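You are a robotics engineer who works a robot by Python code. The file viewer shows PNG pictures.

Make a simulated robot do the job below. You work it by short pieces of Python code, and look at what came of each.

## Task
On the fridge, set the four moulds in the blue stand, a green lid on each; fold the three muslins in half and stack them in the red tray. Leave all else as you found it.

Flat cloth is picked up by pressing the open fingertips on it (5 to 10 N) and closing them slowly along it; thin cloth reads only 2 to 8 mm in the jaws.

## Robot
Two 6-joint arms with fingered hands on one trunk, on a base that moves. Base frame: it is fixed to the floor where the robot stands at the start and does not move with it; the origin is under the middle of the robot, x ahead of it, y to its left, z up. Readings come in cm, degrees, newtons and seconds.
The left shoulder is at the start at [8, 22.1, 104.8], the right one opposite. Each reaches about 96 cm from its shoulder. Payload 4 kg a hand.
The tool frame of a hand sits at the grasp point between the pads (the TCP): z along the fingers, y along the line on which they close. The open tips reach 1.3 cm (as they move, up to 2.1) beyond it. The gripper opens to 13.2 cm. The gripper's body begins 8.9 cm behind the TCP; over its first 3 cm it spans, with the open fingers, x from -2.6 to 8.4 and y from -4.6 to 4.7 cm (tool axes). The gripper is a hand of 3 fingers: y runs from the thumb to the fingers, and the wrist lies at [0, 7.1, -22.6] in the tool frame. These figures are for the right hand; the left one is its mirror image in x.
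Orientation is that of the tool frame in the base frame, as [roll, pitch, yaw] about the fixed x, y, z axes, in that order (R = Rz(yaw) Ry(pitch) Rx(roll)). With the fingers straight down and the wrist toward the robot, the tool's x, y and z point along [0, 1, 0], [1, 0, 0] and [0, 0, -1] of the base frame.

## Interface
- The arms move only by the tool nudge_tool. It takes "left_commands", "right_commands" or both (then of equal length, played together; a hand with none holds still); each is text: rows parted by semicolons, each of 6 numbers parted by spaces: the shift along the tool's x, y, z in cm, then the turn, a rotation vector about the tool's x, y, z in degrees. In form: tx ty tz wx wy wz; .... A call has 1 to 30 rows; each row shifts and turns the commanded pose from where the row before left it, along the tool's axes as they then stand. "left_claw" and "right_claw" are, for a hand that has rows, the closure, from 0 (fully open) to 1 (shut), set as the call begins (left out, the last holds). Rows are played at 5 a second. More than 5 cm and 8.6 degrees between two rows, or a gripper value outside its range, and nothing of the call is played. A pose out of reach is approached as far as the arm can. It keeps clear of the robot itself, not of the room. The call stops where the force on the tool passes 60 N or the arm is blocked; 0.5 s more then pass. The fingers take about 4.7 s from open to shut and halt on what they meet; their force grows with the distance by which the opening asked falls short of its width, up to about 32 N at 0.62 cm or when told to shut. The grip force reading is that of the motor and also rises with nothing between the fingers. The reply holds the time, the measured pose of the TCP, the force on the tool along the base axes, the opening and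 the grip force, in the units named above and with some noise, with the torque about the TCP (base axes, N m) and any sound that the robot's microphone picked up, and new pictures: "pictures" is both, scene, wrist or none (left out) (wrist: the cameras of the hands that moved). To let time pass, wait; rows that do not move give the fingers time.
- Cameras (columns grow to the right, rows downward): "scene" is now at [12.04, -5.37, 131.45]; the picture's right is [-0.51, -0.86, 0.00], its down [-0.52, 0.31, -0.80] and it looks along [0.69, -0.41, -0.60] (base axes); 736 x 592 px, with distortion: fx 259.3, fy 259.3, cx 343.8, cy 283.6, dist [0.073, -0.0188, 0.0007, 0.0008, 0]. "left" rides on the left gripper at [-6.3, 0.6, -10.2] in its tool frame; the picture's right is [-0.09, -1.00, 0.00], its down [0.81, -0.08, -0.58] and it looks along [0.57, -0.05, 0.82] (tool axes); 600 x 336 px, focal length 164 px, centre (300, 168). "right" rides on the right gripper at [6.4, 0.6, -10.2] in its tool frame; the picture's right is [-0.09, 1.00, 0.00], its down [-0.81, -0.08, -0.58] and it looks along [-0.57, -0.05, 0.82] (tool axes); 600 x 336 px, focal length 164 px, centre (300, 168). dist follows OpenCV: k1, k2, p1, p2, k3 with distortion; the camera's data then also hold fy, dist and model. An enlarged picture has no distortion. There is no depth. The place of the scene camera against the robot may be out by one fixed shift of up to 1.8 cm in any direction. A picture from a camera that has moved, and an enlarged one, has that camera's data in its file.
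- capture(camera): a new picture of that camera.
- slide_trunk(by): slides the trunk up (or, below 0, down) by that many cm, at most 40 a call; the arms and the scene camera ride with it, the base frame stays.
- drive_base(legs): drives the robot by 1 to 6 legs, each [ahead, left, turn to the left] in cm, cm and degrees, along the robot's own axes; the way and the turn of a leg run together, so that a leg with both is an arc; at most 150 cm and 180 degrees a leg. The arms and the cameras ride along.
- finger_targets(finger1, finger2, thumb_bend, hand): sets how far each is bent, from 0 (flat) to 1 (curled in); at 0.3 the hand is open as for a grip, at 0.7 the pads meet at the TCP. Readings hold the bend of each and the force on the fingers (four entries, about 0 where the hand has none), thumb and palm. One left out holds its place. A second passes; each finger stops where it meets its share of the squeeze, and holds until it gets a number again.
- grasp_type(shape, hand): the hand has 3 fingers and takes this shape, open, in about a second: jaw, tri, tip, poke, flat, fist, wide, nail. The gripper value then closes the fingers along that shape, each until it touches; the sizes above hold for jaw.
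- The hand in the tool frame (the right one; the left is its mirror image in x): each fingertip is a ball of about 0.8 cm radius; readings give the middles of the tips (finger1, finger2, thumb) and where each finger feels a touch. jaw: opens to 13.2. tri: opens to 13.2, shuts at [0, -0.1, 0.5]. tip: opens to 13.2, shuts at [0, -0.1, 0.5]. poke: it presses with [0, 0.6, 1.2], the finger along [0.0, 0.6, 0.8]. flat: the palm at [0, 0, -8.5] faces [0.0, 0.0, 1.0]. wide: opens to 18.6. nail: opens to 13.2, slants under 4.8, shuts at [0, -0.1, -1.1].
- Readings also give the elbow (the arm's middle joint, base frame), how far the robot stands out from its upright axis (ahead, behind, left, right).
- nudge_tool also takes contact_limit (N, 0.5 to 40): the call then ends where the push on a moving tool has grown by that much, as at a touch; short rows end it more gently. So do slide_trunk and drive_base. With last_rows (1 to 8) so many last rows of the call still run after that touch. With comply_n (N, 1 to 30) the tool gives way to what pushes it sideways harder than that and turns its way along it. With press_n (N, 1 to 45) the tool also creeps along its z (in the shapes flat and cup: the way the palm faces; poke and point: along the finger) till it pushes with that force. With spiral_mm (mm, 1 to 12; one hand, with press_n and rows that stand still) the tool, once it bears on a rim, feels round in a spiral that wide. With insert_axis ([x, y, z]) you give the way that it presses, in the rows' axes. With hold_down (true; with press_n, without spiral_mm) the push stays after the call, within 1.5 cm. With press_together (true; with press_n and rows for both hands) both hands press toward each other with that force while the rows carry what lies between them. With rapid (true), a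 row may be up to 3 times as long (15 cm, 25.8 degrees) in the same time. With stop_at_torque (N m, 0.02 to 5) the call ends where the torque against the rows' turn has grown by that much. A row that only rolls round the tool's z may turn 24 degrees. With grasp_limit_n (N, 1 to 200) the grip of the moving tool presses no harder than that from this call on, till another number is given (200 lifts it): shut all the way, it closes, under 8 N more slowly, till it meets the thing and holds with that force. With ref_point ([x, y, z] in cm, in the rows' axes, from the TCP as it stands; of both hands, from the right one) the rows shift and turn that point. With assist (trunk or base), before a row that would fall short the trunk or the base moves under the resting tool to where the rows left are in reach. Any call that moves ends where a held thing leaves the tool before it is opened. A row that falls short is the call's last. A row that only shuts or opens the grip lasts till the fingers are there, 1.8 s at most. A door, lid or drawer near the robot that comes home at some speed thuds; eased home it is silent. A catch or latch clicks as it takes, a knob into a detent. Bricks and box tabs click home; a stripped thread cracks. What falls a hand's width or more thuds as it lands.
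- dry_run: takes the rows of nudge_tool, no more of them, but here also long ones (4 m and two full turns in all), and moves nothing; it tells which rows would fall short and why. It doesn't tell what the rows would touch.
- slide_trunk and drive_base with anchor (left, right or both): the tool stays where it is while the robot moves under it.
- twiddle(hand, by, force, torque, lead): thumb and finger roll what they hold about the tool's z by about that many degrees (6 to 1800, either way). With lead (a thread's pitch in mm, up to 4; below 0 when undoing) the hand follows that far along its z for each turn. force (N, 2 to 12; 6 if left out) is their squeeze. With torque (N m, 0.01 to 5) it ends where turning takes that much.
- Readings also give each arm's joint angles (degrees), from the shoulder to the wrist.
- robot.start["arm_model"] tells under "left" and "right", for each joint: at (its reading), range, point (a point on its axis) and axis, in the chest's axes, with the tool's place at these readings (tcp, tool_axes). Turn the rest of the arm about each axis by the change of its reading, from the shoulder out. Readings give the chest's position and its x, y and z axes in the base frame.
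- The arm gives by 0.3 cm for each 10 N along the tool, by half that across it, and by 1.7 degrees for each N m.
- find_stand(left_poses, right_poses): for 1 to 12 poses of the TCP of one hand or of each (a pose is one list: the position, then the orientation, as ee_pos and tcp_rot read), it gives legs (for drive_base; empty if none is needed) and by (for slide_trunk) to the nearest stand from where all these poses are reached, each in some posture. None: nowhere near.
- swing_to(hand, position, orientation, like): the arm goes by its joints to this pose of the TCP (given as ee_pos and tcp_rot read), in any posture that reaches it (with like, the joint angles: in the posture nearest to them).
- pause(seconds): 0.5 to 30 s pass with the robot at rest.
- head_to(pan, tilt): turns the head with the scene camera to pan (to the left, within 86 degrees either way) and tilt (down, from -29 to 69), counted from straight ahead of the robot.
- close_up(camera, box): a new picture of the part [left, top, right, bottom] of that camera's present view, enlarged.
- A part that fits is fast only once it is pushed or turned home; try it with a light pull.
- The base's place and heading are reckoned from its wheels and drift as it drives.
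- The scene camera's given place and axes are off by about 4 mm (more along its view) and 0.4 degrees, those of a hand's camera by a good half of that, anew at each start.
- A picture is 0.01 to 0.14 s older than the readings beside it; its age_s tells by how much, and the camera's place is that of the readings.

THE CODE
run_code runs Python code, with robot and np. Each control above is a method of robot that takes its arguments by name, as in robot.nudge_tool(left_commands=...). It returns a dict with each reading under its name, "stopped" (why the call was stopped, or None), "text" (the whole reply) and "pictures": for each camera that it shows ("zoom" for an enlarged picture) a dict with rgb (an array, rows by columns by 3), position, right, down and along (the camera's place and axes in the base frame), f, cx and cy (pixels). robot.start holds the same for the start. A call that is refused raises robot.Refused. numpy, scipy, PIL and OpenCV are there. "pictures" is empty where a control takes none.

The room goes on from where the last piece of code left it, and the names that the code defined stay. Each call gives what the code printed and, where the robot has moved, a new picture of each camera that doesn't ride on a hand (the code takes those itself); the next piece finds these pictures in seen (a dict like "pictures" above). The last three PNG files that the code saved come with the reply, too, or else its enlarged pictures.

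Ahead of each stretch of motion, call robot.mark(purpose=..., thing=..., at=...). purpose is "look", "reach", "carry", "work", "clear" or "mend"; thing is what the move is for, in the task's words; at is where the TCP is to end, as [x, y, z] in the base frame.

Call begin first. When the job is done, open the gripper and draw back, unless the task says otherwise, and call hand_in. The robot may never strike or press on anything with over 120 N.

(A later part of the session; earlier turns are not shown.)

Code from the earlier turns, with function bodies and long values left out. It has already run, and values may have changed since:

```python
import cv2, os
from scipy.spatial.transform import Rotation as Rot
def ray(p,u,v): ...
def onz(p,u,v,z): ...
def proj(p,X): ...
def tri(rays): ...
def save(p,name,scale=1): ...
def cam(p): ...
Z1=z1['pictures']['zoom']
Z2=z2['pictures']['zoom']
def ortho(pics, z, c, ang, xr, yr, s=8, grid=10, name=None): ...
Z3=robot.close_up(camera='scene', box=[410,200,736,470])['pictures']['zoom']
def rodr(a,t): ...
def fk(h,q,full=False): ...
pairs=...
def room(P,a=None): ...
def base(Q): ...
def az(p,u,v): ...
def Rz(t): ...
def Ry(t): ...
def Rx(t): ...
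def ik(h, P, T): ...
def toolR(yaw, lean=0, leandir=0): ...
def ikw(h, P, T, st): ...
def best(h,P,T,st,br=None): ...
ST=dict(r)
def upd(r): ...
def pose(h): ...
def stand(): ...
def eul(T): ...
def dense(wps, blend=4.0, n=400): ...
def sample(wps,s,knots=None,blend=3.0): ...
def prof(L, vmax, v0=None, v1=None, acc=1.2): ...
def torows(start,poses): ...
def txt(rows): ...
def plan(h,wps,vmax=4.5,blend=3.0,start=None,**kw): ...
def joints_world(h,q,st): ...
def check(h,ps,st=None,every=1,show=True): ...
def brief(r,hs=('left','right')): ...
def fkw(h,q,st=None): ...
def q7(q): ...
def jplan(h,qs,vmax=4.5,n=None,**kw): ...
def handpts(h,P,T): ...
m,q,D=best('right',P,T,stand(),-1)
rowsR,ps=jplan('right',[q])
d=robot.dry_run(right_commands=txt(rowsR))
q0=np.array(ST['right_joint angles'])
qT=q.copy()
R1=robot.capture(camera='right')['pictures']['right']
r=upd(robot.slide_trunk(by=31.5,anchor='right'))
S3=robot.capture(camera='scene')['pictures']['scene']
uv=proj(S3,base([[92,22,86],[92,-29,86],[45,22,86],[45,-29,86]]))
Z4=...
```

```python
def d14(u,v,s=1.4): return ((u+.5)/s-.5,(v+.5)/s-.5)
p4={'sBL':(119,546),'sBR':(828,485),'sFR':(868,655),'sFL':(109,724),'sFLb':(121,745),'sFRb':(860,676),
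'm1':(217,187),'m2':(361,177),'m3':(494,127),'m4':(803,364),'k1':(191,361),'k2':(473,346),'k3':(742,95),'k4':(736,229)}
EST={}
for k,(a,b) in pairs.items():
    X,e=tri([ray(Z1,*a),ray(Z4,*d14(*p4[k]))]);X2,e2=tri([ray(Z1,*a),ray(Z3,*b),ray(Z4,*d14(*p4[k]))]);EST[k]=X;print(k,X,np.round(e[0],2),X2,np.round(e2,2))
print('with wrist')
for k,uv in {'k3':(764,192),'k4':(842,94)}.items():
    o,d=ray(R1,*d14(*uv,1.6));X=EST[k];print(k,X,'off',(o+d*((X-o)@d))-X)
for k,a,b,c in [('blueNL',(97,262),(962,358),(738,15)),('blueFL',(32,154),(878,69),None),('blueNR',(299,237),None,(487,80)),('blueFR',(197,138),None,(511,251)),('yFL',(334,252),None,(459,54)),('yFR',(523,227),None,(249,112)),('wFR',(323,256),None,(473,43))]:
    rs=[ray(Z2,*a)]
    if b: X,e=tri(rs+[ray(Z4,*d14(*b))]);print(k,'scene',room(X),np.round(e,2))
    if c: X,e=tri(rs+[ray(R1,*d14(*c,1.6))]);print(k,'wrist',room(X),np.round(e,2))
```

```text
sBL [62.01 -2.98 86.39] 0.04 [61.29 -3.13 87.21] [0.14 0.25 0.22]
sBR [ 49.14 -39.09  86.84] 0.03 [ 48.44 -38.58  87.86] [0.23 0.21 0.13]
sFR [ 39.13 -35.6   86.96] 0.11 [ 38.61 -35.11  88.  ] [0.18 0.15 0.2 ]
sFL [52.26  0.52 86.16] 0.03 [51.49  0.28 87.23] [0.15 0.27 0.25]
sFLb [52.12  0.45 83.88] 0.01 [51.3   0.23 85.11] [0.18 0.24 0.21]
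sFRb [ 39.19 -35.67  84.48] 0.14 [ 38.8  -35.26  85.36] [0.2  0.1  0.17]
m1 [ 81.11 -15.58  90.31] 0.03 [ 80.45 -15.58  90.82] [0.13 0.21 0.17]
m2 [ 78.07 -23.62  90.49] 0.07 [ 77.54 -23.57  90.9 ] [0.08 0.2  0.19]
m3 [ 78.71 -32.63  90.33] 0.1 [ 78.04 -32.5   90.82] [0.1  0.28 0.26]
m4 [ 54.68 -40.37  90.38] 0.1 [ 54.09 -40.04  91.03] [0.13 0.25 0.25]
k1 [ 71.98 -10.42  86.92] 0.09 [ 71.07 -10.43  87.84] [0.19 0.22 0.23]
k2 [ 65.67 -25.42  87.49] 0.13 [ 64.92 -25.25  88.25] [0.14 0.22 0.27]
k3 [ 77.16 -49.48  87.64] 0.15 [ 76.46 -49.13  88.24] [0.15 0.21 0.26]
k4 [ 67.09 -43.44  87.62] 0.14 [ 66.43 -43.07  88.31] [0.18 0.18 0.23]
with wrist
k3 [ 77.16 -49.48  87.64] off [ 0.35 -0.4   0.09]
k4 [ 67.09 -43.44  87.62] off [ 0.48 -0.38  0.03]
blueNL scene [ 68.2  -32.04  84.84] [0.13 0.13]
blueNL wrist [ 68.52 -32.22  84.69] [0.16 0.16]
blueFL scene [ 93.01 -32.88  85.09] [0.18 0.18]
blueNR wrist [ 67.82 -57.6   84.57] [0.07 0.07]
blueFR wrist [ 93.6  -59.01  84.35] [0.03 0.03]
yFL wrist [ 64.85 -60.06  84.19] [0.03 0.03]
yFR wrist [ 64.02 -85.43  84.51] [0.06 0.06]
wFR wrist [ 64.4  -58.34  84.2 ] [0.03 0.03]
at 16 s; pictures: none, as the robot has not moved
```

```python
def go(h,wps,claw=None,vmax=4.5,blend=3.0,hold=0,verbose=True,pkw={},**kw):
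    rows,ps=plan(h,wps,vmax,blend,**pkw)
    mm=check(h,ps,show=False)
    assert mm>0.5,('margin',mm)
    if hold: rows=np.vstack([rows,np.zeros((hold,6))])
    assert len(rows)<=30,len(rows)
    a={h+'_commands':txt(rows)}
    if claw is not None:a[h+'_claw']=claw
    r=upd(robot.nudge_tool(**a,**kw))
    if verbose: brief(r,(h,));extra(r)
    return r
KN=set(robot.start.keys())
def extra(r):
    e={k:v for k,v in r.items() if k not in KN}
    if e: print('EXTRA',e)
def mark(p,t,at): robot.mark(purpose=p,thing=t,at=[round(float(x),1) for x in at])
def wcap(h='right'): return robot.capture(camera=h)['pictures'][h]
tgt=(54.9,-40.6,98.5)
rows,ps=plan('right',[((55,-52,105),toolR(115,4,150)),(tgt,toolR(130))]);print(check('right',ps,every=3))
mark('reach','first mould',tgt)
r=go('right',[((55,-52,105),toolR(115,4,150)),(tgt,toolR(130))],claw=0.36)
print(r['right_fingertips'])
R2=wcap();save(R2,'r2.png',1.6)
```

```text
0 tcp [ 69.8 -58.8 111. ] m18 D62 [  51.   52.   74.  -31.  -97. -124.] elb [ 42. -35. 117.] wr [ 67. -52. 133.]
3 tcp [ 69.4 -49.4 108.9] m17 D56 [  44.   41.   90.  -29.  -98. -136.] elb [ 40. -30. 111.] wr [ 65. -42. 131.]
6 tcp [ 68.9 -37.2 106.2] m18 D51 [  33.   32.  103.  -25.  -97. -148.] elb [ 37. -24. 107.] wr [ 63. -31. 128.]
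9 tcp [ 66.6 -25.9 101.4] m18 D48 [  22.   22.  110.  -22.  -95. -154.] elb [ 32. -20. 104.] wr [ 60. -21. 124.]
12 tcp [ 64.9 -21.1  98.5] m17 D47 [  17.   18.  111.  -21.  -93. -155.] elb [ 30. -18. 103.] wr [ 59. -17. 121.]
17.079723134638087
t 19.2 stopped None {}
right [54.8, -40.52, 98.53] [-179.9, 0.0, -139.8] F [0.1, 0.1, 0.7] w 8.67 gf 0.0 ff [0.0, 0.0, 0.0, 0.1, 0.0, 0.0] q [17.2, 17.8, 0.0, 111.5, -20.3, -93.6, -155.3]
EXTRA {"right joints allow a turn about the tool's z of": [50.0, -20.0]}
[[1.14, 5.02, 0.6], [-1.18, 5.06, 0.59], [-0.04, -5.12, 0.46]]
at 19 s; pictures: scene, r2.png
```

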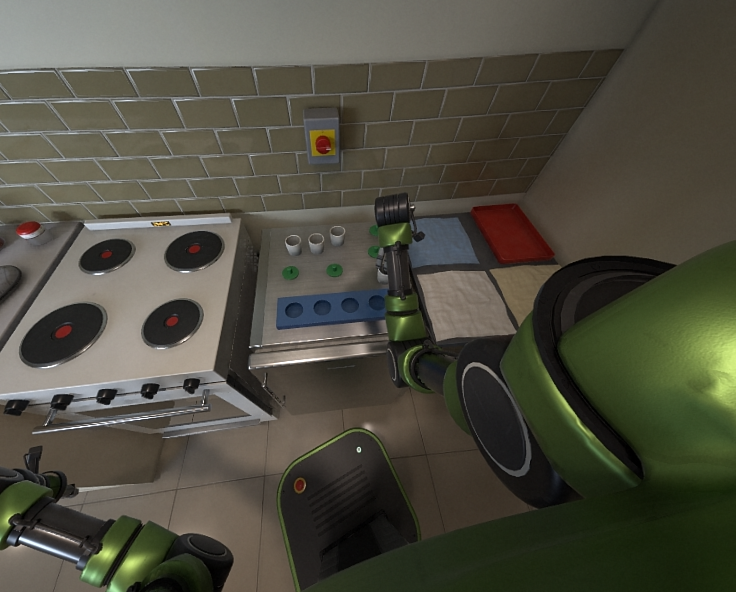

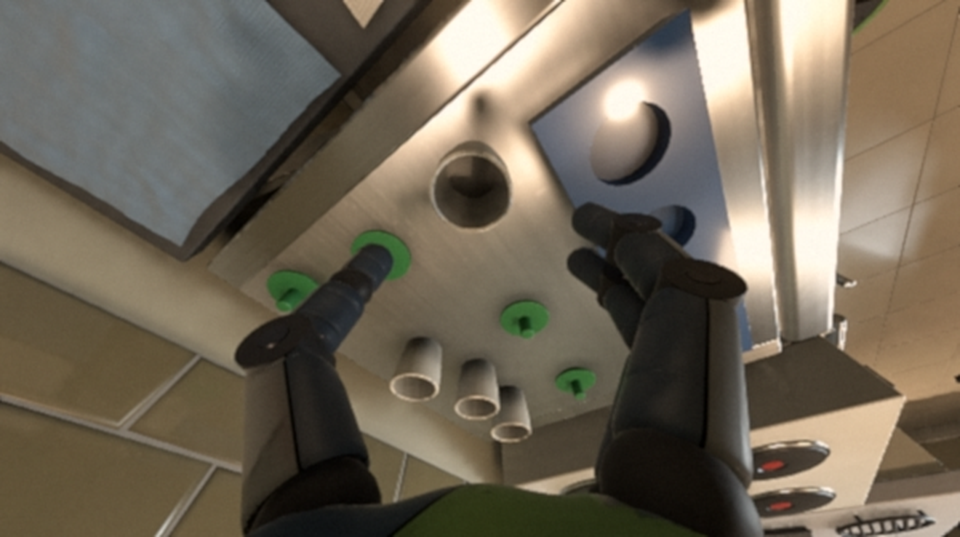

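```python
def circ(c,r,n=72):
    t=np.linspace(0,2*np.pi,n,endpoint=False);return np.array(c,float)+r*np.stack([np.cos(t),np.sin(t),0*t],1)
def overlay(p,items,name,s=1.5,pts=()):
    im=cv2.resize(np.ascontiguousarray(p['rgb']),None,fx=s,fy=s,interpolation=cv2.INTER_CUBIC)
    for c,r in items:
        for u,v in proj(p,circ(c,r,36)):
            if abs(u)<5e3 and abs(v)<5e3: cv2.circle(im,(int((u+.5)*s*16-8),int((v+.5)*s*16-8)),16,(255,0,0),-1,cv2.LINE_AA,4)
    for X in pts:
        u,v=proj(p,X)[0];cv2.drawMarker(im,(int(round((u+.5)*s-.5)),int(round((v+.5)*s-.5))),(255,255,0),cv2.MARKER_CROSS,9,1)
    save(im,name);return im
def zoom(c,box): return robot.close_up(camera=c,box=[int(b) for b in box])['pictures']['zoom']
R2a=zoom('right',[255,0,455,150]);R2b=zoom('right',[150,130,390,290])
P0,T0r=pose('right');tips=[P0+T0r@np.array(t) for t in ST['right_fingertips']]
hc=[onz(Z4,*d14(*uv),86.6) for uv in [(222,623),(399,607),(573,592),(744,577)]];print(hc)
print('rim dia',np.linalg.norm(onz(Z4,*d14(749,364),90.38)-onz(Z4,*d14(857,364),90.38)),'hole',np.linalg.norm(onz(Z4,*d14(689,577),86.6)-onz(Z4,*d14(799,577),86.6)),'lid',np.linalg.norm(onz(Z4,*d14(425,373),85.2)-onz(Z4,*d14(528,373),85.2)),'knob',np.linalg.norm(onz(Z4,*d14(459,348),87.4)-onz(Z4,*d14(488,348),87.4)))
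it=[(EST[k],2.7) for k in('m1','m2','m3','m4')]+[(h,2.7) for h in hc]
pts=[EST[k] for k in ('k1','k2','k3','k4','sBR','sFR')]+tips
overlay(R2a,it,'a.png',1.6,pts);_=overlay(R2b,it,'b.png',1.6,pts)
print(cam(R2a),R2a['rgb'].shape,cam(R2b))
```

```text
[array([55.08, -6.41, 86.6 ]), array([ 52.08, -15.06,  86.6 ]), array([ 49.06, -23.65,  86.6 ]), array([ 46.07, -32.21,  86.6 ])]
rim dia 5.909285978119839 hole 5.792537585328854 lid 6.02727339971774 knob 1.6660114901713867
{'position': array([ 49.59, -44.11, 108.7 ]), 'right': array([-0.57,  0.82, -0.  ]), 'down': array([0.67, 0.47, 0.57]), 'along': array([ 0.47,  0.33, -0.82]), 'f': 366.7, 'cx': 176.8, 'cy': 376.3, 'age_s': 0.037} (336, 600, 3) {'position': array([ 49.59, -44.11, 108.7 ]), 'right': array([-0.57,  0.82, -0.  ]), 'down': array([0.67, 0.47, 0.57]), 'along': array([ 0.47,  0.33, -0.82]), 'f': 343.8, 'cx': 363.0, 'cy': 79.8, 'age_s': 0.037}
at 19 s; pictures: a.png, b.png
```

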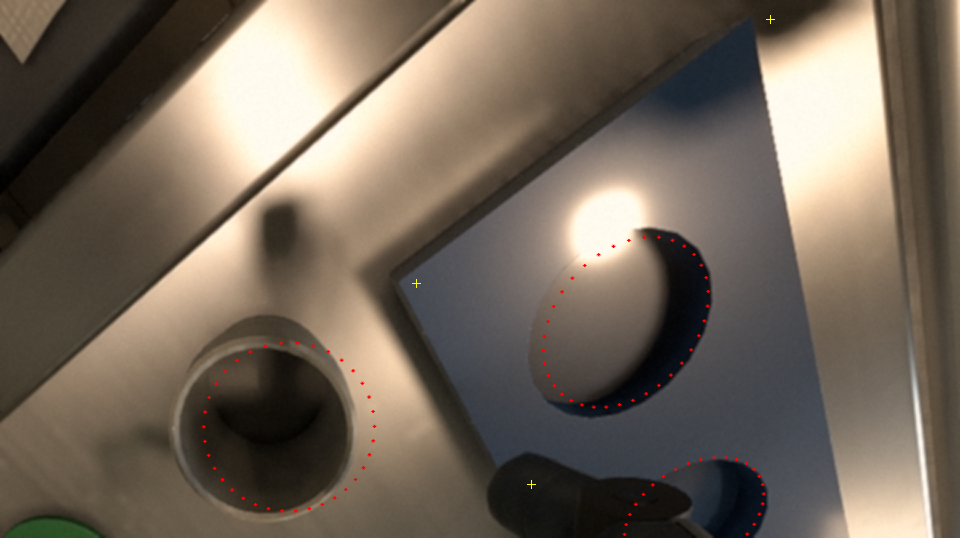

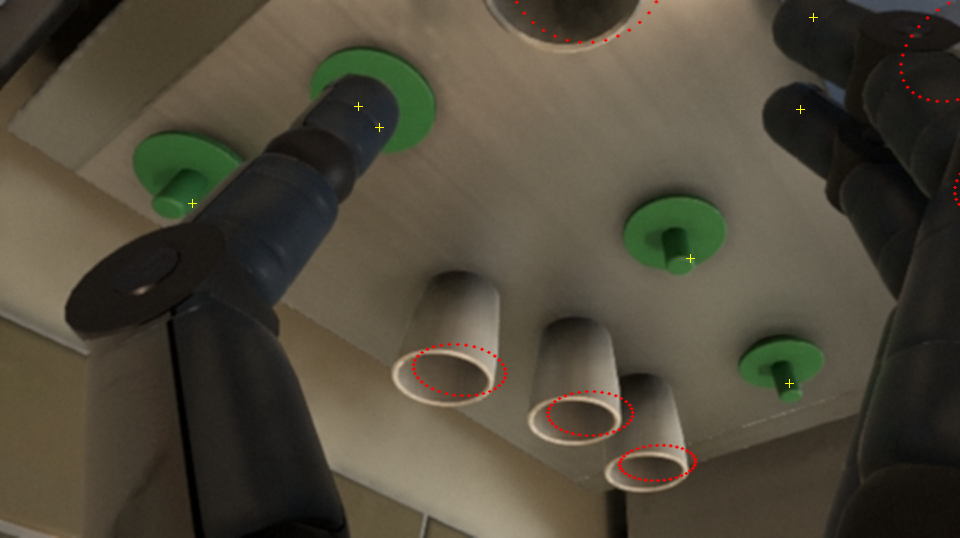

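```python
from scipy.ndimage import map_coordinates,gaussian_filter1d
from scipy.optimize import least_squares
def onzN(p,uv,z):
    uv=np.atleast_2d(uv);d=np.array(p['along'])+np.outer((uv[:,0]-p['cx'])/p['f'],p['right'])+np.outer((uv[:,1]-p['cy'])/p['f'],p['down'])
    return p['position']+d*((z-p['position'][2])/d[:,2])[:,None]
def fitc(X,r0=None,c0=None,fs=0.04):
    c0=X[:,:2].mean(0) if c0 is None else c0[:2]
    if r0 is None:
        s=least_squares(lambda x:np.linalg.norm(X[:,:2]-x[:2],axis=1)-x[2],[*c0,np.linalg.norm(X[:,:2]-c0,axis=1).mean()],loss='cauchy',f_scale=fs);return s.x[:2],s.x[2],s.fun
    s=least_squares(lambda x:np.linalg.norm(X[:,:2]-x[:2],axis=1)-r0,c0,loss='cauchy',f_scale=fs);return s.x,r0,s.fun
def snap(p,c,r,mode,win=0.45,its=3,n=90,fixr=False,tol=0.07):
    img=p['rgb'].astype(float);c=np.array(c,float);h,w=img.shape[:2]
    g={'ridge':img.mean(2),'edge':img.mean(2),'green':(img[...,1]-0.5*(img[...,0]+img[...,2]))/(img.mean(2)+10)*100}[mode]
    t=np.linspace(0,2*np.pi,n,endpoint=False);e=np.stack([np.cos(t),np.sin(t),0*t],1)
    for it in range(its):
        ds=np.arange(-win-.3,win+.3,0.01);X=c+e[:,None,:]*(r+ds)[None,:,None]
        uv=proj(p,X.reshape(-1,3)).reshape(n,-1,2)
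        v=map_coordinates(g,[uv[...,1],uv[...,0]],order=3,mode='nearest')
        if mode=='ridge': s=-gaussian_filter1d(v,9,axis=1,order=2)
        elif mode=='edge': s=np.abs(gaussian_filter1d(v,5,axis=1,order=1))
        else: s=-gaussian_filter1d(v,5,axis=1,order=1)
        s[:,np.abs(ds)>win]=-1e9;j=s.argmax(1);Xe=X[np.arange(n),j];U=uv[np.arange(n),j];sc=s.max(1)
        ok=(U[:,0]>2)&(U[:,0]<w-3)&(U[:,1]>2)&(U[:,1]<h-3)&(np.abs(ds[j])<win-.02)&(sc>0.15*np.percentile(sc,75))
        cc,rr,res=fitc(Xe[ok],r if fixr else None,c);c[:2]=cc;r=rr;win=max(0.2,win*0.6)
    good=np.abs(res)<tol
    return c,r,U[ok][good]
OBS=[]  # (picture, kind, name, uv array)
def addc(p,kind,name,c,r,mode,**kw):
    c,r,U=snap(p,c,r,mode,**kw);OBS.append((p,kind,name,U));print(name,kind,c,round(r,2),len(U));return c,r
def addp(p,kind,name,uv): OBS.append((p,kind,name,np.array([uv],float)))
for Z in (Z1,Z3,Z4):
    for i,k in enumerate(('m1','m2','m3','m4')):
        uv={id(Z1):pairs[k][0],id(Z3):pairs[k][1],id(Z4):d14(*p4[k])}[id(Z)]
        addc(Z,'scene',k,onz(Z,*uv,90.4),2.8,'ridge')
for Z,uvs in ((Z1,[(152,406),(296,384),(433,363),(563,343)]),(Z3,[(155,237),(254,290),(371,351),(511,425)]),(Z4,[d14(*u) for u in [(222,623),(399,607),(573,592),(744,577)]])):
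    for i,uv in enumerate(uvs): addc(Z,'scene','h%d'%(i+1),onz(Z,*uv,86.6),2.9,'edge')
for k in ('sBL','sBR','sFR','sFL','k1','k2','k3','k4'):
    addp(Z1,'scene',k,pairs[k][0]);addp(Z3,'scene',k,pairs[k][1]);addp(Z4,'scene',k,d14(*p4[k]))
addc(R2a,'right','m4',onz(R2a,*d14(264,428,1.6),90.4),2.8,'ridge');addc(R2a,'right','h4',onz(R2a,*d14(622,324,1.6),86.6),2.9,'edge')
for k,uv in {'m3':(444,376),'m2':(576,418),'m1':(646,470)}.items(): addc(R2b,'right',k,onz(R2b,*d14(*uv,1.6),90.4),2.8,'ridge')
for k,uv in {'k3':(169,206),'k2':(680,265),'k1':(791,396)}.items(): addp(R2b,'right',k,d14(*uv,1.6))
addp(R2a,'right','sBR',d14(396,283,1.6));addp(R2a,'right','sFR',d14(751,18,1.6))
addp(R1,'right','k3',d14(764,192,1.6));addp(R1,'right','k4',d14(842,94,1.6))
def showobs(p,name,s=1.5):
    im=cv2.resize(np.ascontiguousarray(p['rgb']),None,fx=s,fy=s,interpolation=cv2.INTER_CUBIC)
    for q,kind,nm,U in OBS:
        if q is p:
            for u,v in U: cv2.circle(im,(int((u+.5)*s*16-8),int((v+.5)*s*16-8)),14,(255,0,0),-1,cv2.LINE_AA,4)
    save(im,name)
showobs(Z4,'a.png',1.3);showobs(R2a,'b.png');showobs(R2b,'c.png')
```

```text
m1 scene [ 80.99 -15.53  90.4 ] 2.76 84
m2 scene [ 78.2  -23.66  90.4 ] 2.76 85
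m3 scene [ 78.68 -32.63  90.4 ] 2.77 89
m4 scene [ 54.66 -40.5   90.4 ] 2.77 81
m1 scene [ 81.32 -15.96  90.4 ] 2.77 85
m2 scene [ 78.51 -24.11  90.4 ] 2.77 85
m3 scene [ 78.96 -33.12  90.4 ] 2.77 83
m4 scene [ 54.9  -40.98  90.4 ] 2.78 82
m1 scene [ 81.08 -15.42  90.4 ] 2.76 87
m2 scene [ 78.26 -23.53  90.4 ] 2.76 86
m3 scene [ 78.71 -32.49  90.4 ] 2.76 86
m4 scene [ 54.72 -40.28  90.4 ] 2.75 86
h1 scene [55.08 -6.49 86.6 ] 2.92 90
h2 scene [ 52.09 -15.14  86.6 ] 2.92 90
h3 scene [ 49.11 -23.8   86.6 ] 2.92 90
h4 scene [ 46.11 -32.46  86.6 ] 2.92 90
h1 scene [55.37 -6.97 86.6 ] 2.92 90
h2 scene [ 52.36 -15.65  86.6 ] 2.92 90
h3 scene [ 49.36 -24.31  86.6 ] 2.92 90
h4 scene [ 46.35 -32.99  86.6 ] 2.93 90
h1 scene [55.1  -6.42 86.6 ] 2.91 90
h2 scene [ 52.1  -15.03  86.6 ] 2.91 90
h3 scene [ 49.11 -23.64  86.6 ] 2.91 90
h4 scene [ 46.12 -32.23  86.6 ] 2.91 90
m4 right [ 55.21 -40.86  90.4 ] 2.84 71
h4 right [ 46.24 -32.34  86.6 ] 3.01 70
m3 right [ 79.95 -33.09  90.4 ] 2.84 87
m2 right [ 79.53 -23.85  90.4 ] 2.84 89
m1 right [ 82.5  -15.49  90.4 ] 2.85 80
at 19 s; pictures: a.png, b.png, c.png
```

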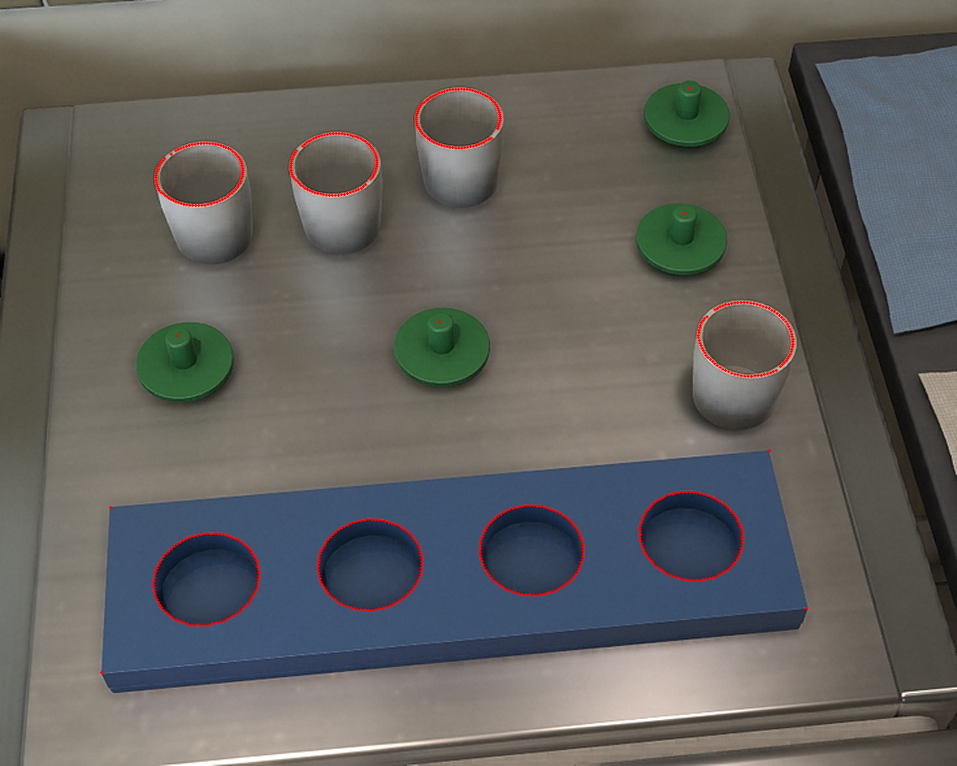

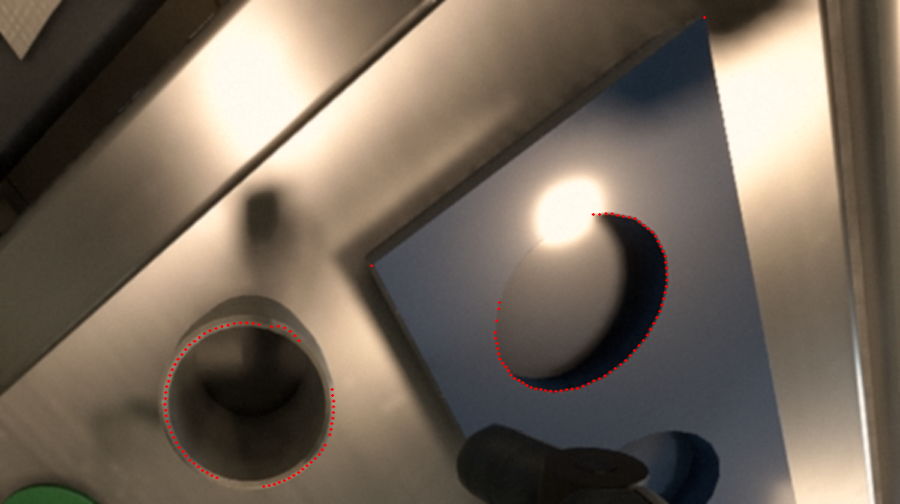

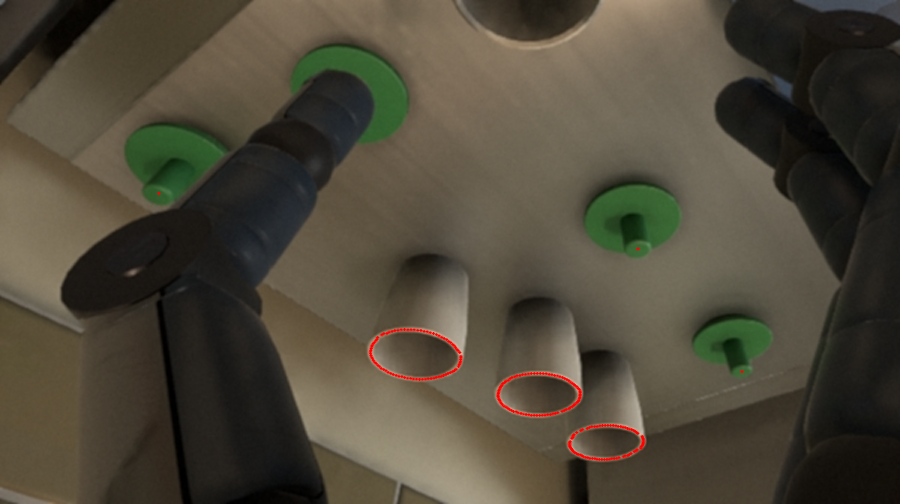

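```python
def corr(p,kind,C):
    # C: dict kind-> (t_cam(3), rot_cam(3)), 'shift'
    M=np.array([p['right'],p['down'],p['along']],float).T;U,_,V=np.linalg.svd(M);M=U@V
    t,w=C[kind][:3],C[kind][3:]
    M2=M@Rot.from_rotvec(w,degrees=True).as_matrix()
    q=dict(p);q['position']=np.array(p['position'])+M@t+(Rz(p.get('hd',0))@C['shift'] if kind=='scene' else 0)
    q['right'],q['down'],q['along']=M2.T
    return q
CAL={'scene':np.zeros(6),'right':np.zeros(6),'left':np.zeros(6),'shift':np.zeros(3)}
XY={k:EST[k][:2].copy() for k in ('m1','m2','m3','m4','k1','k2','k3','k4','sBL','sBR','sFR','sFL')}
for i in range(4): XY['h%d'%(i+1)]=hc[i][:2].copy()
ZG={'m':90.4,'k':87.5,'s':86.6,'M':90.9,'K':93.0,'d':85.3,'D':91.3};RG={'m':2.77,'h':2.92,'d':3.0}
zg=lambda n:{'h':'s'}.get(n[0],n[0]); rg=lambda n:{'M':'m','D':'d'}.get(n[0],n[0])
PRI=[]
def bundle(show=True):
    names=sorted({o[2] for o in OBS});zs=sorted({zg(n) for n in names});rs=sorted({rg(n) for n in names if rg(n) in RG})
    pk=[];idx={}
    for p,kind,n,U in OBS:
        key=(kind,)+tuple(np.round(p['position'],2))
        if key not in idx: idx[key]=len(idx)
        pk.append(idx[key])
    x0=np.r_[CAL['scene'],CAL['right'],CAL['shift'],np.concatenate([XY[n] for n in names]),[ZG[z] for z in zs],[RG[r] for r in rs],np.zeros(3*len(idx))]
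    def un(x):
        C={'scene':x[:6],'right':x[6:12],'left':CAL['left'],'shift':x[12:15]};i=15
        xy={n:x[i+2*j:i+2*j+2] for j,n in enumerate(names)};i+=2*len(names)
        z=dict(zip(zs,x[i:]));i+=len(zs);r=dict(zip(rs,x[i:]));i+=len(rs)
        return C,xy,z,r,x[i:].reshape(-1,3)
    def f(x,split=False):
        C,xy,z,r,dp=un(x);out=[]
        for (p,kind,n,U),k in zip(OBS,pk):
            q=corr(p,kind,C);q['position']=q['position']+dp[k]
            if len(U)==1:
                X=np.r_[xy[n],z[zg(n)]];dist=np.linalg.norm(X-q['position'])
                out.append((proj(q,X)[0]-U[0])/p['f']*dist/0.12)
            else:
                X=onzN(q,U[::3],z[zg(n)]);c=np.r_[xy[n],z[zg(n)]];v=c-q['position'];sn=abs(v[2])/np.linalg.norm(v)
                out.append((np.linalg.norm(X[:,:2]-xy[n],axis=1)-r[rg(n)])*sn/0.04*np.sqrt(6/len(X)))
        if split: return out
        out+=[x[:3]/np.array([.3,.3,.5]),x[3:6]/.3,x[6:9]/np.array([.17,.17,.25]),x[9:12]/.18,x[12:15]/1.0,dp.ravel()/0.05]
        out+=[np.atleast_1d(g(C,xy,z,r)) for g in PRI]
        return np.concatenate(out)
    s=least_squares(f,x0,loss='soft_l1',f_scale=2.0)
    C,xy,z,r,dp=un(s.x);CAL.update(C);XY.update(xy);ZG.update(z);RG.update(r)
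    if show:
        print('cal',CAL);print({k:round(v,2) for k,v in z.items()},{k:round(v,2) for k,v in r.items()});print({k:v.round(2).tolist() for k,v in xy.items()})
        print('worst',sorted([(round(float(np.sqrt((o**2).mean())),1),ob[1],ob[2]) for o,ob in zip(f(s.x,True),OBS)])[::-1][:6],'dp',np.abs(dp).max())
bundle()
```

```text
cal {'scene': array([-0.03, -0.01,  0.47,  0.05,  0.36,  0.33]), 'right': array([ 0.11, -0.04, -0.01,  0.06,  0.05,  0.06]), 'left': array([0., 0., 0., 0., 0., 0.]), 'shift': array([ 0.53, -0.3 ,  0.37])}
{'k': np.float64(88.25), 'm': np.float64(90.97), 's': np.float64(87.49)} {'h': np.float64(2.87), 'm': np.float64(2.74)}
{'h1': [55.33, -7.28], 'h2': [52.31, -15.77], 'h3': [49.29, -24.25], 'h4': [46.26, -32.74], 'k1': [71.48, -11.23], 'k2': [65.69, -26.14], 'k3': [76.99, -50.13], 'k4': [67.19, -44.13], 'm1': [81.21, -16.44], 'm2': [78.36, -24.48], 'm3': [78.74, -33.38], 'm4': [54.88, -40.91], 'sBL': [61.95, -3.92], 'sBR': [49.34, -39.7], 'sFL': [52.24, -0.44], 'sFR': [39.51, -36.17]}
worst [(1.5, 'scene', 'sBR'), (0.9, 'scene', 'k3'), (0.9, 'scene', 'k1'), (0.6, 'scene', 'k1'), (0.6, 'right', 'k4'), (0.6, 'right', 'k1')] dp 0.019165947497211313
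at 19 s; pictures: none, as the robot has not moved
```

```python
def grip(h,claw,n=1,**kw):
    r=upd(robot.nudge_tool(**{h+'_commands':txt(np.zeros((n,6))),h+'_claw':claw},**kw));brief(r,(h,));extra(r);return r
tgt=(*XY['m4'],90.0);mark('reach','first mould',tgt)
r=go('right',[(tgt,toolR(130))],vmax=2.5)
r=grip('right',1.0,grasp_limit_n=7)
print(r['text'])
R3=wcap();save(R3,'r3.png',1.6)
```

```text
t 20.7 stopped None {}
right [54.9, -41.02, 90.0] [-179.9, 0.0, -139.8] F [-0.3, 0.4, 0.3] w 8.67 gf 0.1 ff [0.0, 0.0, 0.0, 0.0, 0.1, 0.0] q [17.8, 12.4, 0.0, 103.4, -20.2, -80.8, -151.0]
EXTRA {"right joints allow a turn about the tool's z of": [70.0, -20.0]}
t 22.9 stopped None {}
right [54.9, -41.01, 90.0] [-179.9, 0.0, -139.8] F [-0.3, 0.4, 0.5] w 4.91 gf 7.3 ff [3.5, 3.2, 0.0, 0.0, 6.7, 0.1] q [17.8, 12.4, 0.0, 103.4, -20.2, -80.8, -151.0]
EXTRA {'left_mean force': [0.97, 0.2, 0.42], 'right_mean force': [-0.35, 0.42, 0.49], 'right_touch': [[1.0, 2.82, 0.47], [-0.84, 2.76, 0.5], [0.0, -2.63, 0.33]], "right joints allow a turn about the tool's z of": [70.0, -20.0]}
t: 22.9
left_ee_pos: [35.63, 57.73, 87.19]
left_tcp_rot: [134.6, 4.3, 174.7]
left_ft_force: [0.7, 0.1, 0.2]
left_mean force: [0.97, 0.2, 0.42]
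left_wrist_torque: [-0.06, 0.08, 0.0]
left_grip_width: 13.18
left_grip_force: 0.1
left_shape: jaw
left_bend: [0.3, 0.3, 0.3]
left_finger forces: [0.0, 0.0, 0.1, 0.0, 0.0, 0.1]
left_fingertips: [[-1.23, 7.4, 0.47], [1.23, 7.42, 0.49], [0.03, -7.53, 0.48]]
left_joint angles: [44.9, -3.1, 0.0, 114.2, -0.1, -104.1, 40.0]
left_elbow: [9.2, 23.3, 99.3]
right_ee_pos: [54.9, -41.01, 90.0]
right_tcp_rot: [-179.9, 0.0, -139.8]
right_ft_force: [-0.3, 0.4, 0.5]
right_mean force: [-0.35, 0.42, 0.49]
right_wrist_torque: [-0.05, -0.05, 0.01]
right_grip_width: 4.91
right_grip_force: 7.3
right_shape: jaw
right_bend: [0.55, 0.56, 0.55]
right_finger forces: [3.5, 3.2, 0.0, 0.0, 6.7, 0.1]
right_fingertips: [[1.24, 3.37, 0.54], [-1.17, 3.25, 0.51], [-0.02, -3.3, 0.4]]
right_touch: [[1.0, 2.82, 0.47], [-0.84, 2.76, 0.5], [0.0, -2.63, 0.33]]
right_joint angles: [17.8, 12.4, 0.0, 103.4, -20.2, -80.8, -151.0]
right_elbow: [19.2, -25.7, 101.2]
right joints allow a turn about the tool's z of: [70.0, -20.0]
trunk travel left (down, up): [-62.3, 21.7]
robot x, y, heading: [0.09, -0.06, 0.0]
stands out: [60.0, 29.0, 65.0, 47.0]
chest position: [0.26, 0.01, 136.97]
chest axes: [[1.0, 0.0, -0.0019], [0.0, 1.0, -0.0001], [0.0019, 0.0001, 1.0]]
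head pan, tilt: [-25.0, 55.0]
at 23 s; pictures: scene, r3.png
```

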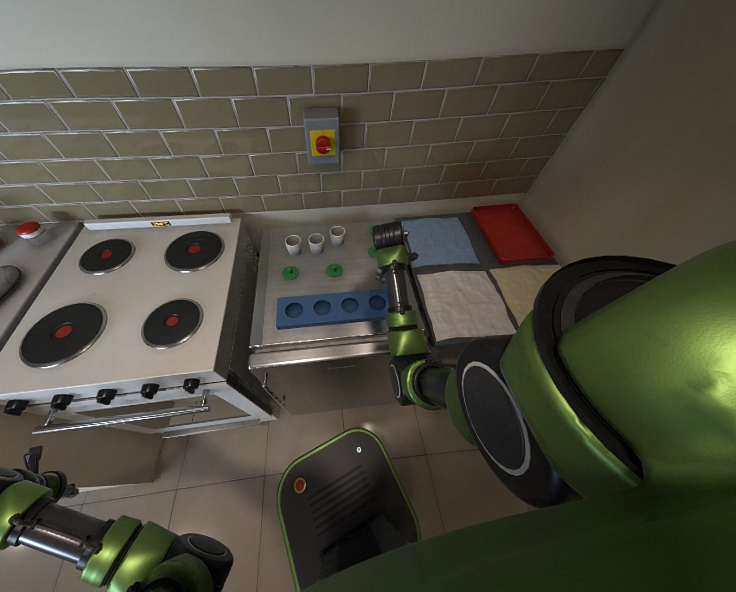

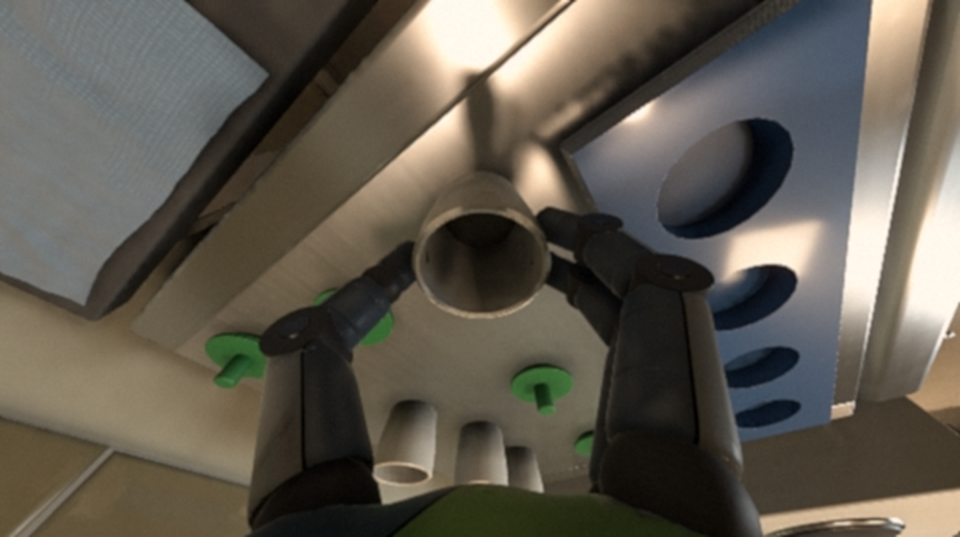

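```python
def cw(p,h='right'): return corr(p,h,CAL)
def inhand(p,zt,r,mode='ridge',h='right',c0=None,**kw):
    # circle seen in the wrist picture at tool height zt (hand upright); returns centre in tool frame
    P,T=pose(h);q=cw(p,h);c=P+T@np.array([0,0,zt]) if c0 is None else c0
    c,rr,U=snap(q,c,r,mode,**kw);return T.T@(c-P),rr,len(U),c
R3a=zoom('right',[230,90,380,220]);R3b=zoom('right',[380,40,560,280])
o,rr,n,c=inhand(R3a,-0.97,2.74);print('in hand',o,rr,n,c)
addc(R3b,'right','h4',np.r_[XY['h4'],87.5],2.87,'edge');addc(R3b,'right','h3',np.r_[XY['h3'],87.5],2.87,'edge')
addp(R3,'right','k3',d14(224,381,1.6));addp(R3,'right','k2',d14(546,410,1.6));addp(R3,'right','sBR',d14(572,153,1.6))
bundle()
overlay(cw(R3a),[(c,rr)],'a.png');showobs(R3b,'b.png')
```

```text
in hand [-0.22  0.21 -0.97] 2.7848788207541726 69 [ 54.93 -40.71  90.97]
h4 right [ 46.36 -32.79  87.5 ] 2.88 89
h3 right [ 49.37 -24.23  87.5 ] 2.85 57
cal {'scene': array([-0.03, -0.02,  0.47,  0.04,  0.37,  0.34]), 'right': array([ 0.14, -0.03,  0.02,  0.05,  0.02,  0.04]), 'left': array([0., 0., 0., 0., 0., 0.]), 'shift': array([ 0.57, -0.29,  0.36])}
{'k': np.float64(88.22), 'm': np.float64(90.98), 's': np.float64(87.51)} {'h': np.float64(2.87), 'm': np.float64(2.74)}
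{'h1': [55.33, -7.28], 'h2': [52.32, -15.76], 'h3': [49.29, -24.24], 'h4': [46.27, -32.72], 'k1': [71.5, -11.23], 'k2': [65.72, -26.15], 'k3': [77.01, -50.16], 'k4': [67.22, -44.15], 'm1': [81.19, -16.44], 'm2': [78.34, -24.47], 'm3': [78.73, -33.37], 'm4': [54.88, -40.89], 'sBL': [61.95, -3.92], 'sBR': [49.33, -39.68], 'sFL': [52.25, -0.44], 'sFR': [39.52, -36.15]}
worst [(1.6, 'scene', 'sBR'), (0.9, 'scene', 'k3'), (0.9, 'scene', 'k1'), (0.8, 'right', 'k3'), (0.8, 'right', 'k1'), (0.6, 'scene', 'k4')] dp 0.019905768256821152
at 23 s; pictures: a.png, b.png
```

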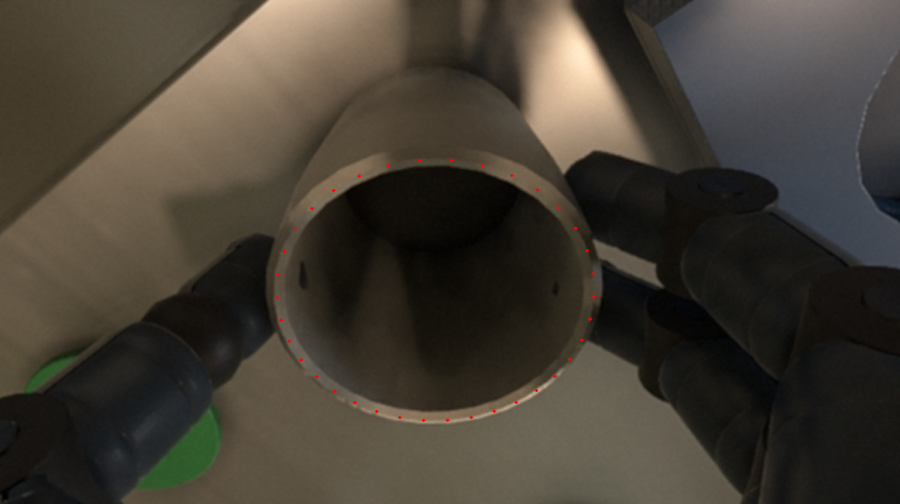

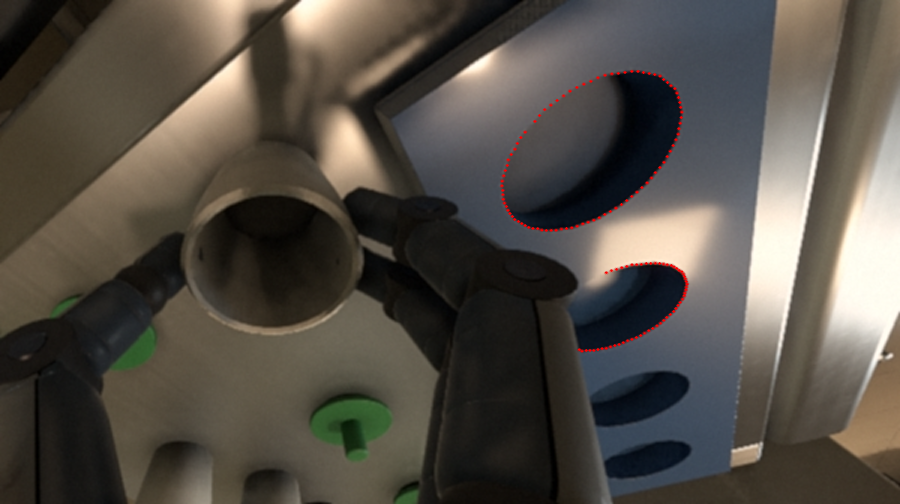

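```python
def down(h,dist,step=0.3,lim=3.5,**kw):
    P,T=pose(h);n=int(np.ceil(dist/step));rows=torows((P,T),[(P-[0,0,dist*(i+1)/n],T) for i in range(n)])
    r=upd(robot.nudge_tool(**{h+'_commands':txt(rows)},contact_limit=lim,**kw));brief(r,(h,));extra(r);return r
off=np.array([-0.15,0.2,0]);T=toolR(137);c=np.r_[XY['h4'],0]-T@off
P,_T=pose('right');mark('carry','first mould into the blue stand',(c[0],c[1],90.5))
r=go('right',[((P[0],P[1],95),toolR(130)),((c[0],c[1],95),T),((c[0],c[1],92.3),T)],vmax=3,blend=2.0)
R4=wcap();save(R4,'r4.png',1.6)
if not r['stopped']:
    r=down('right',2.4)
    R5=wcap();save(R5,'r5.png',1.6)
```

```text
t 25.5 stopped None {}
right [46.31, -32.93, 92.32] [179.9, 0.0, -133.2] F [-0.2, 0.4, 0.2] w 4.86 gf 7.5 ff [3.6, 3.1, 0.0, 0.0, 6.6, 0.0] q [10.4, -1.4, 0.0, 124.6, -20.3, -88.2, -153.0]
EXTRA {'right_touch': [[0.89, 2.77, 0.44], [-0.91, 2.7, 0.51], [0.03, -2.6, 0.35]], "right joints allow a turn about the tool's z of": [50.0, -20.0]}
t 27.5 stopped stopped in row 8 (right hand): the force on the tool changed by as much as was asked; the commanded pose now lies on the row's line, as far along as the tool got {}
right [46.32, -32.9, 90.69] [179.9, 0.0, -133.2] F [0.1, 0.3, 0.6] w 4.86 gf 7.3 ff [4.1, 3.5, 0.0, 0.0, 7.0, 0.0] q [10.4, -2.5, 0.0, 122.9, -20.4, -85.5, -152.0]
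EXTRA {'right_touch': [[0.89, 2.8, 0.48], [-0.85, 2.64, 0.51], [-0.02, -2.62, 0.33]], "right joints allow a turn about the tool's z of": [50.0, -20.0], 'stopped in row 8 (right hand)': "the force on the tool changed by as much as was asked; the commanded pose now lies on the row's line, as far along as the tool got"}
at 28 s; pictures: scene, r4.png, r5.png
```

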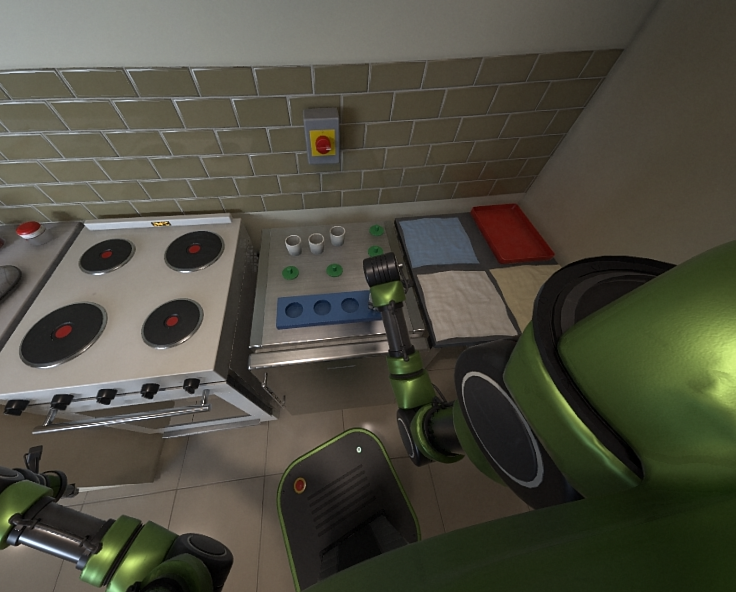

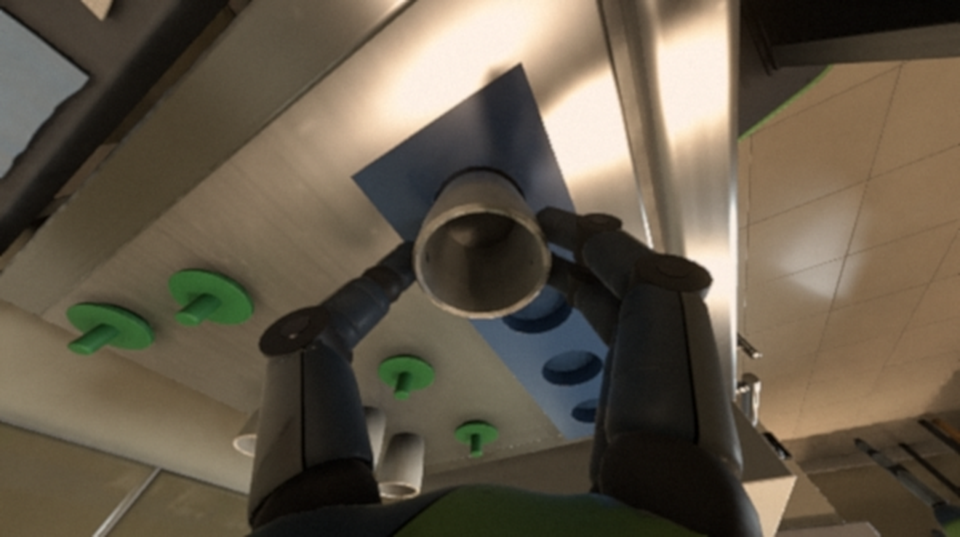

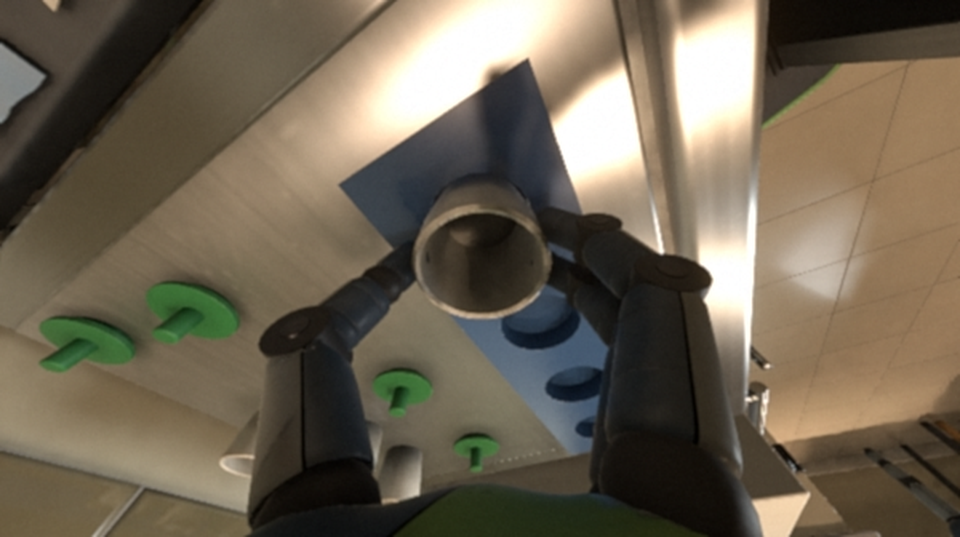

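```python
def go(h,wps,claw=None,vmax=4.5,blend=3.0,hold=0,pre=0,verbose=True,pkw={},**kw):
    rows,ps=plan(h,wps,vmax,blend,**pkw)
    mm=check(h,ps,show=False)
    assert mm>0.5,('margin',mm)
    rows=np.vstack([np.zeros((pre,6)),rows,np.zeros((hold,6))])
    assert len(rows)<=30,len(rows)
    a={h+'_commands':txt(rows)}
    if claw is not None:a[h+'_claw']=claw
    r=upd(robot.nudge_tool(**a,**kw))
    if verbose: brief(r,(h,));extra(r)
    return r
def extra(r):
    e={k:v for k,v in r.items() if k not in KN and 'joints allow' not in k and not k.startswith('stopped') and k!='left_mean force'}
    if e: print('EXTRA',e)
for k,uv in {'k3':(48,365),'k4':(162,336),'k2':(397,411)}.items(): addp(R5,'right',k,d14(*uv,1.6))
addp(R5,'right','sBR',d14(340,185,1.6));addp(R5,'right','sFR',d14(528,59,1.6))
P,T=pose('right');mark('clear','first mould',P)
r=grip('right',0.38)
T2=toolR(138);mark('reach','second mould',(*XY['m3'],90))
r=go('right',[((P[0],P[1],96),T),((*XY['m3'],97),T2),((*XY['m3'],94.5),T2)])
R6=wcap();save(R6,'r6.png',1.6)
R6a=zoom('right',[220,60,400,220])
c,rr=addc(R6a,'right','m3',np.r_[XY['m3'],90.98],2.74,'ridge');bundle();showobs(R6a,'a.png')
```

```text
t 28.9 stopped None {}
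right [46.31, -32.89, 90.72] [179.9, 0.0, -133.2] F [-0.3, 0.5, 0.4] w 8.13 gf 0.0 ff [0.1, 0.0, 0.1, 0.1, 0.0, 0.0] q [10.3, -2.6, 0.0, 122.9, -20.4, -85.5, -152.0]
EXTRA {'right_mean force': [-0.23, 0.43, 0.38]}
t 32.0 stopped None {}
right [78.77, -33.3, 94.44] [179.8, 0.0, -131.7] F [-0.2, 0.2, 0.4] w 8.13 gf 0.1 ff [0.0, 0.1, 0.1, 0.0, 0.1, 0.1] q [5.8, 50.0, 0.0, 48.8, -24.1, -66.5, -140.8]
m3 right [ 78.88 -33.39  90.98] 2.76 86
cal {'scene': array([-0.05, -0.03,  0.46,  0.04,  0.37,  0.31]), 'right': array([ 0.13,  0.  ,  0.08,  0.04,  0.12, -0.01]), 'left': array([0., 0., 0., 0., 0., 0.]), 'shift': array([ 0.57, -0.24,  0.35])}
{'k': np.float64(88.22), 'm': np.float64(90.98), 's': np.float64(87.49)} {'h': np.float64(2.87), 'm': np.float64(2.74)}
{'h1': [55.35, -7.21], 'h2': [52.33, -15.7], 'h3': [49.31, -24.18], 'h4': [46.3, -32.67], 'k1': [71.5, -11.15], 'k2': [65.71, -26.07], 'k3': [77.05, -50.13], 'k4': [67.27, -44.1], 'm1': [81.2, -16.36], 'm2': [78.36, -24.39], 'm3': [78.76, -33.29], 'm4': [54.91, -40.84], 'sBL': [61.97, -3.85], 'sBR': [49.35, -39.6], 'sFL': [52.25, -0.37], 'sFR': [39.56, -36.1]}
worst [(1.5, 'right', 'k3'), (1.4, 'scene', 'sBR'), (1.3, 'right', 'sBR'), (1.0, 'scene', 'k3'), (0.9, 'scene', 'k1'), (0.9, 'right', 'k1')] dp 0.02718949658384199
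at 32 s; pictures: scene, r6.png, a.png
```

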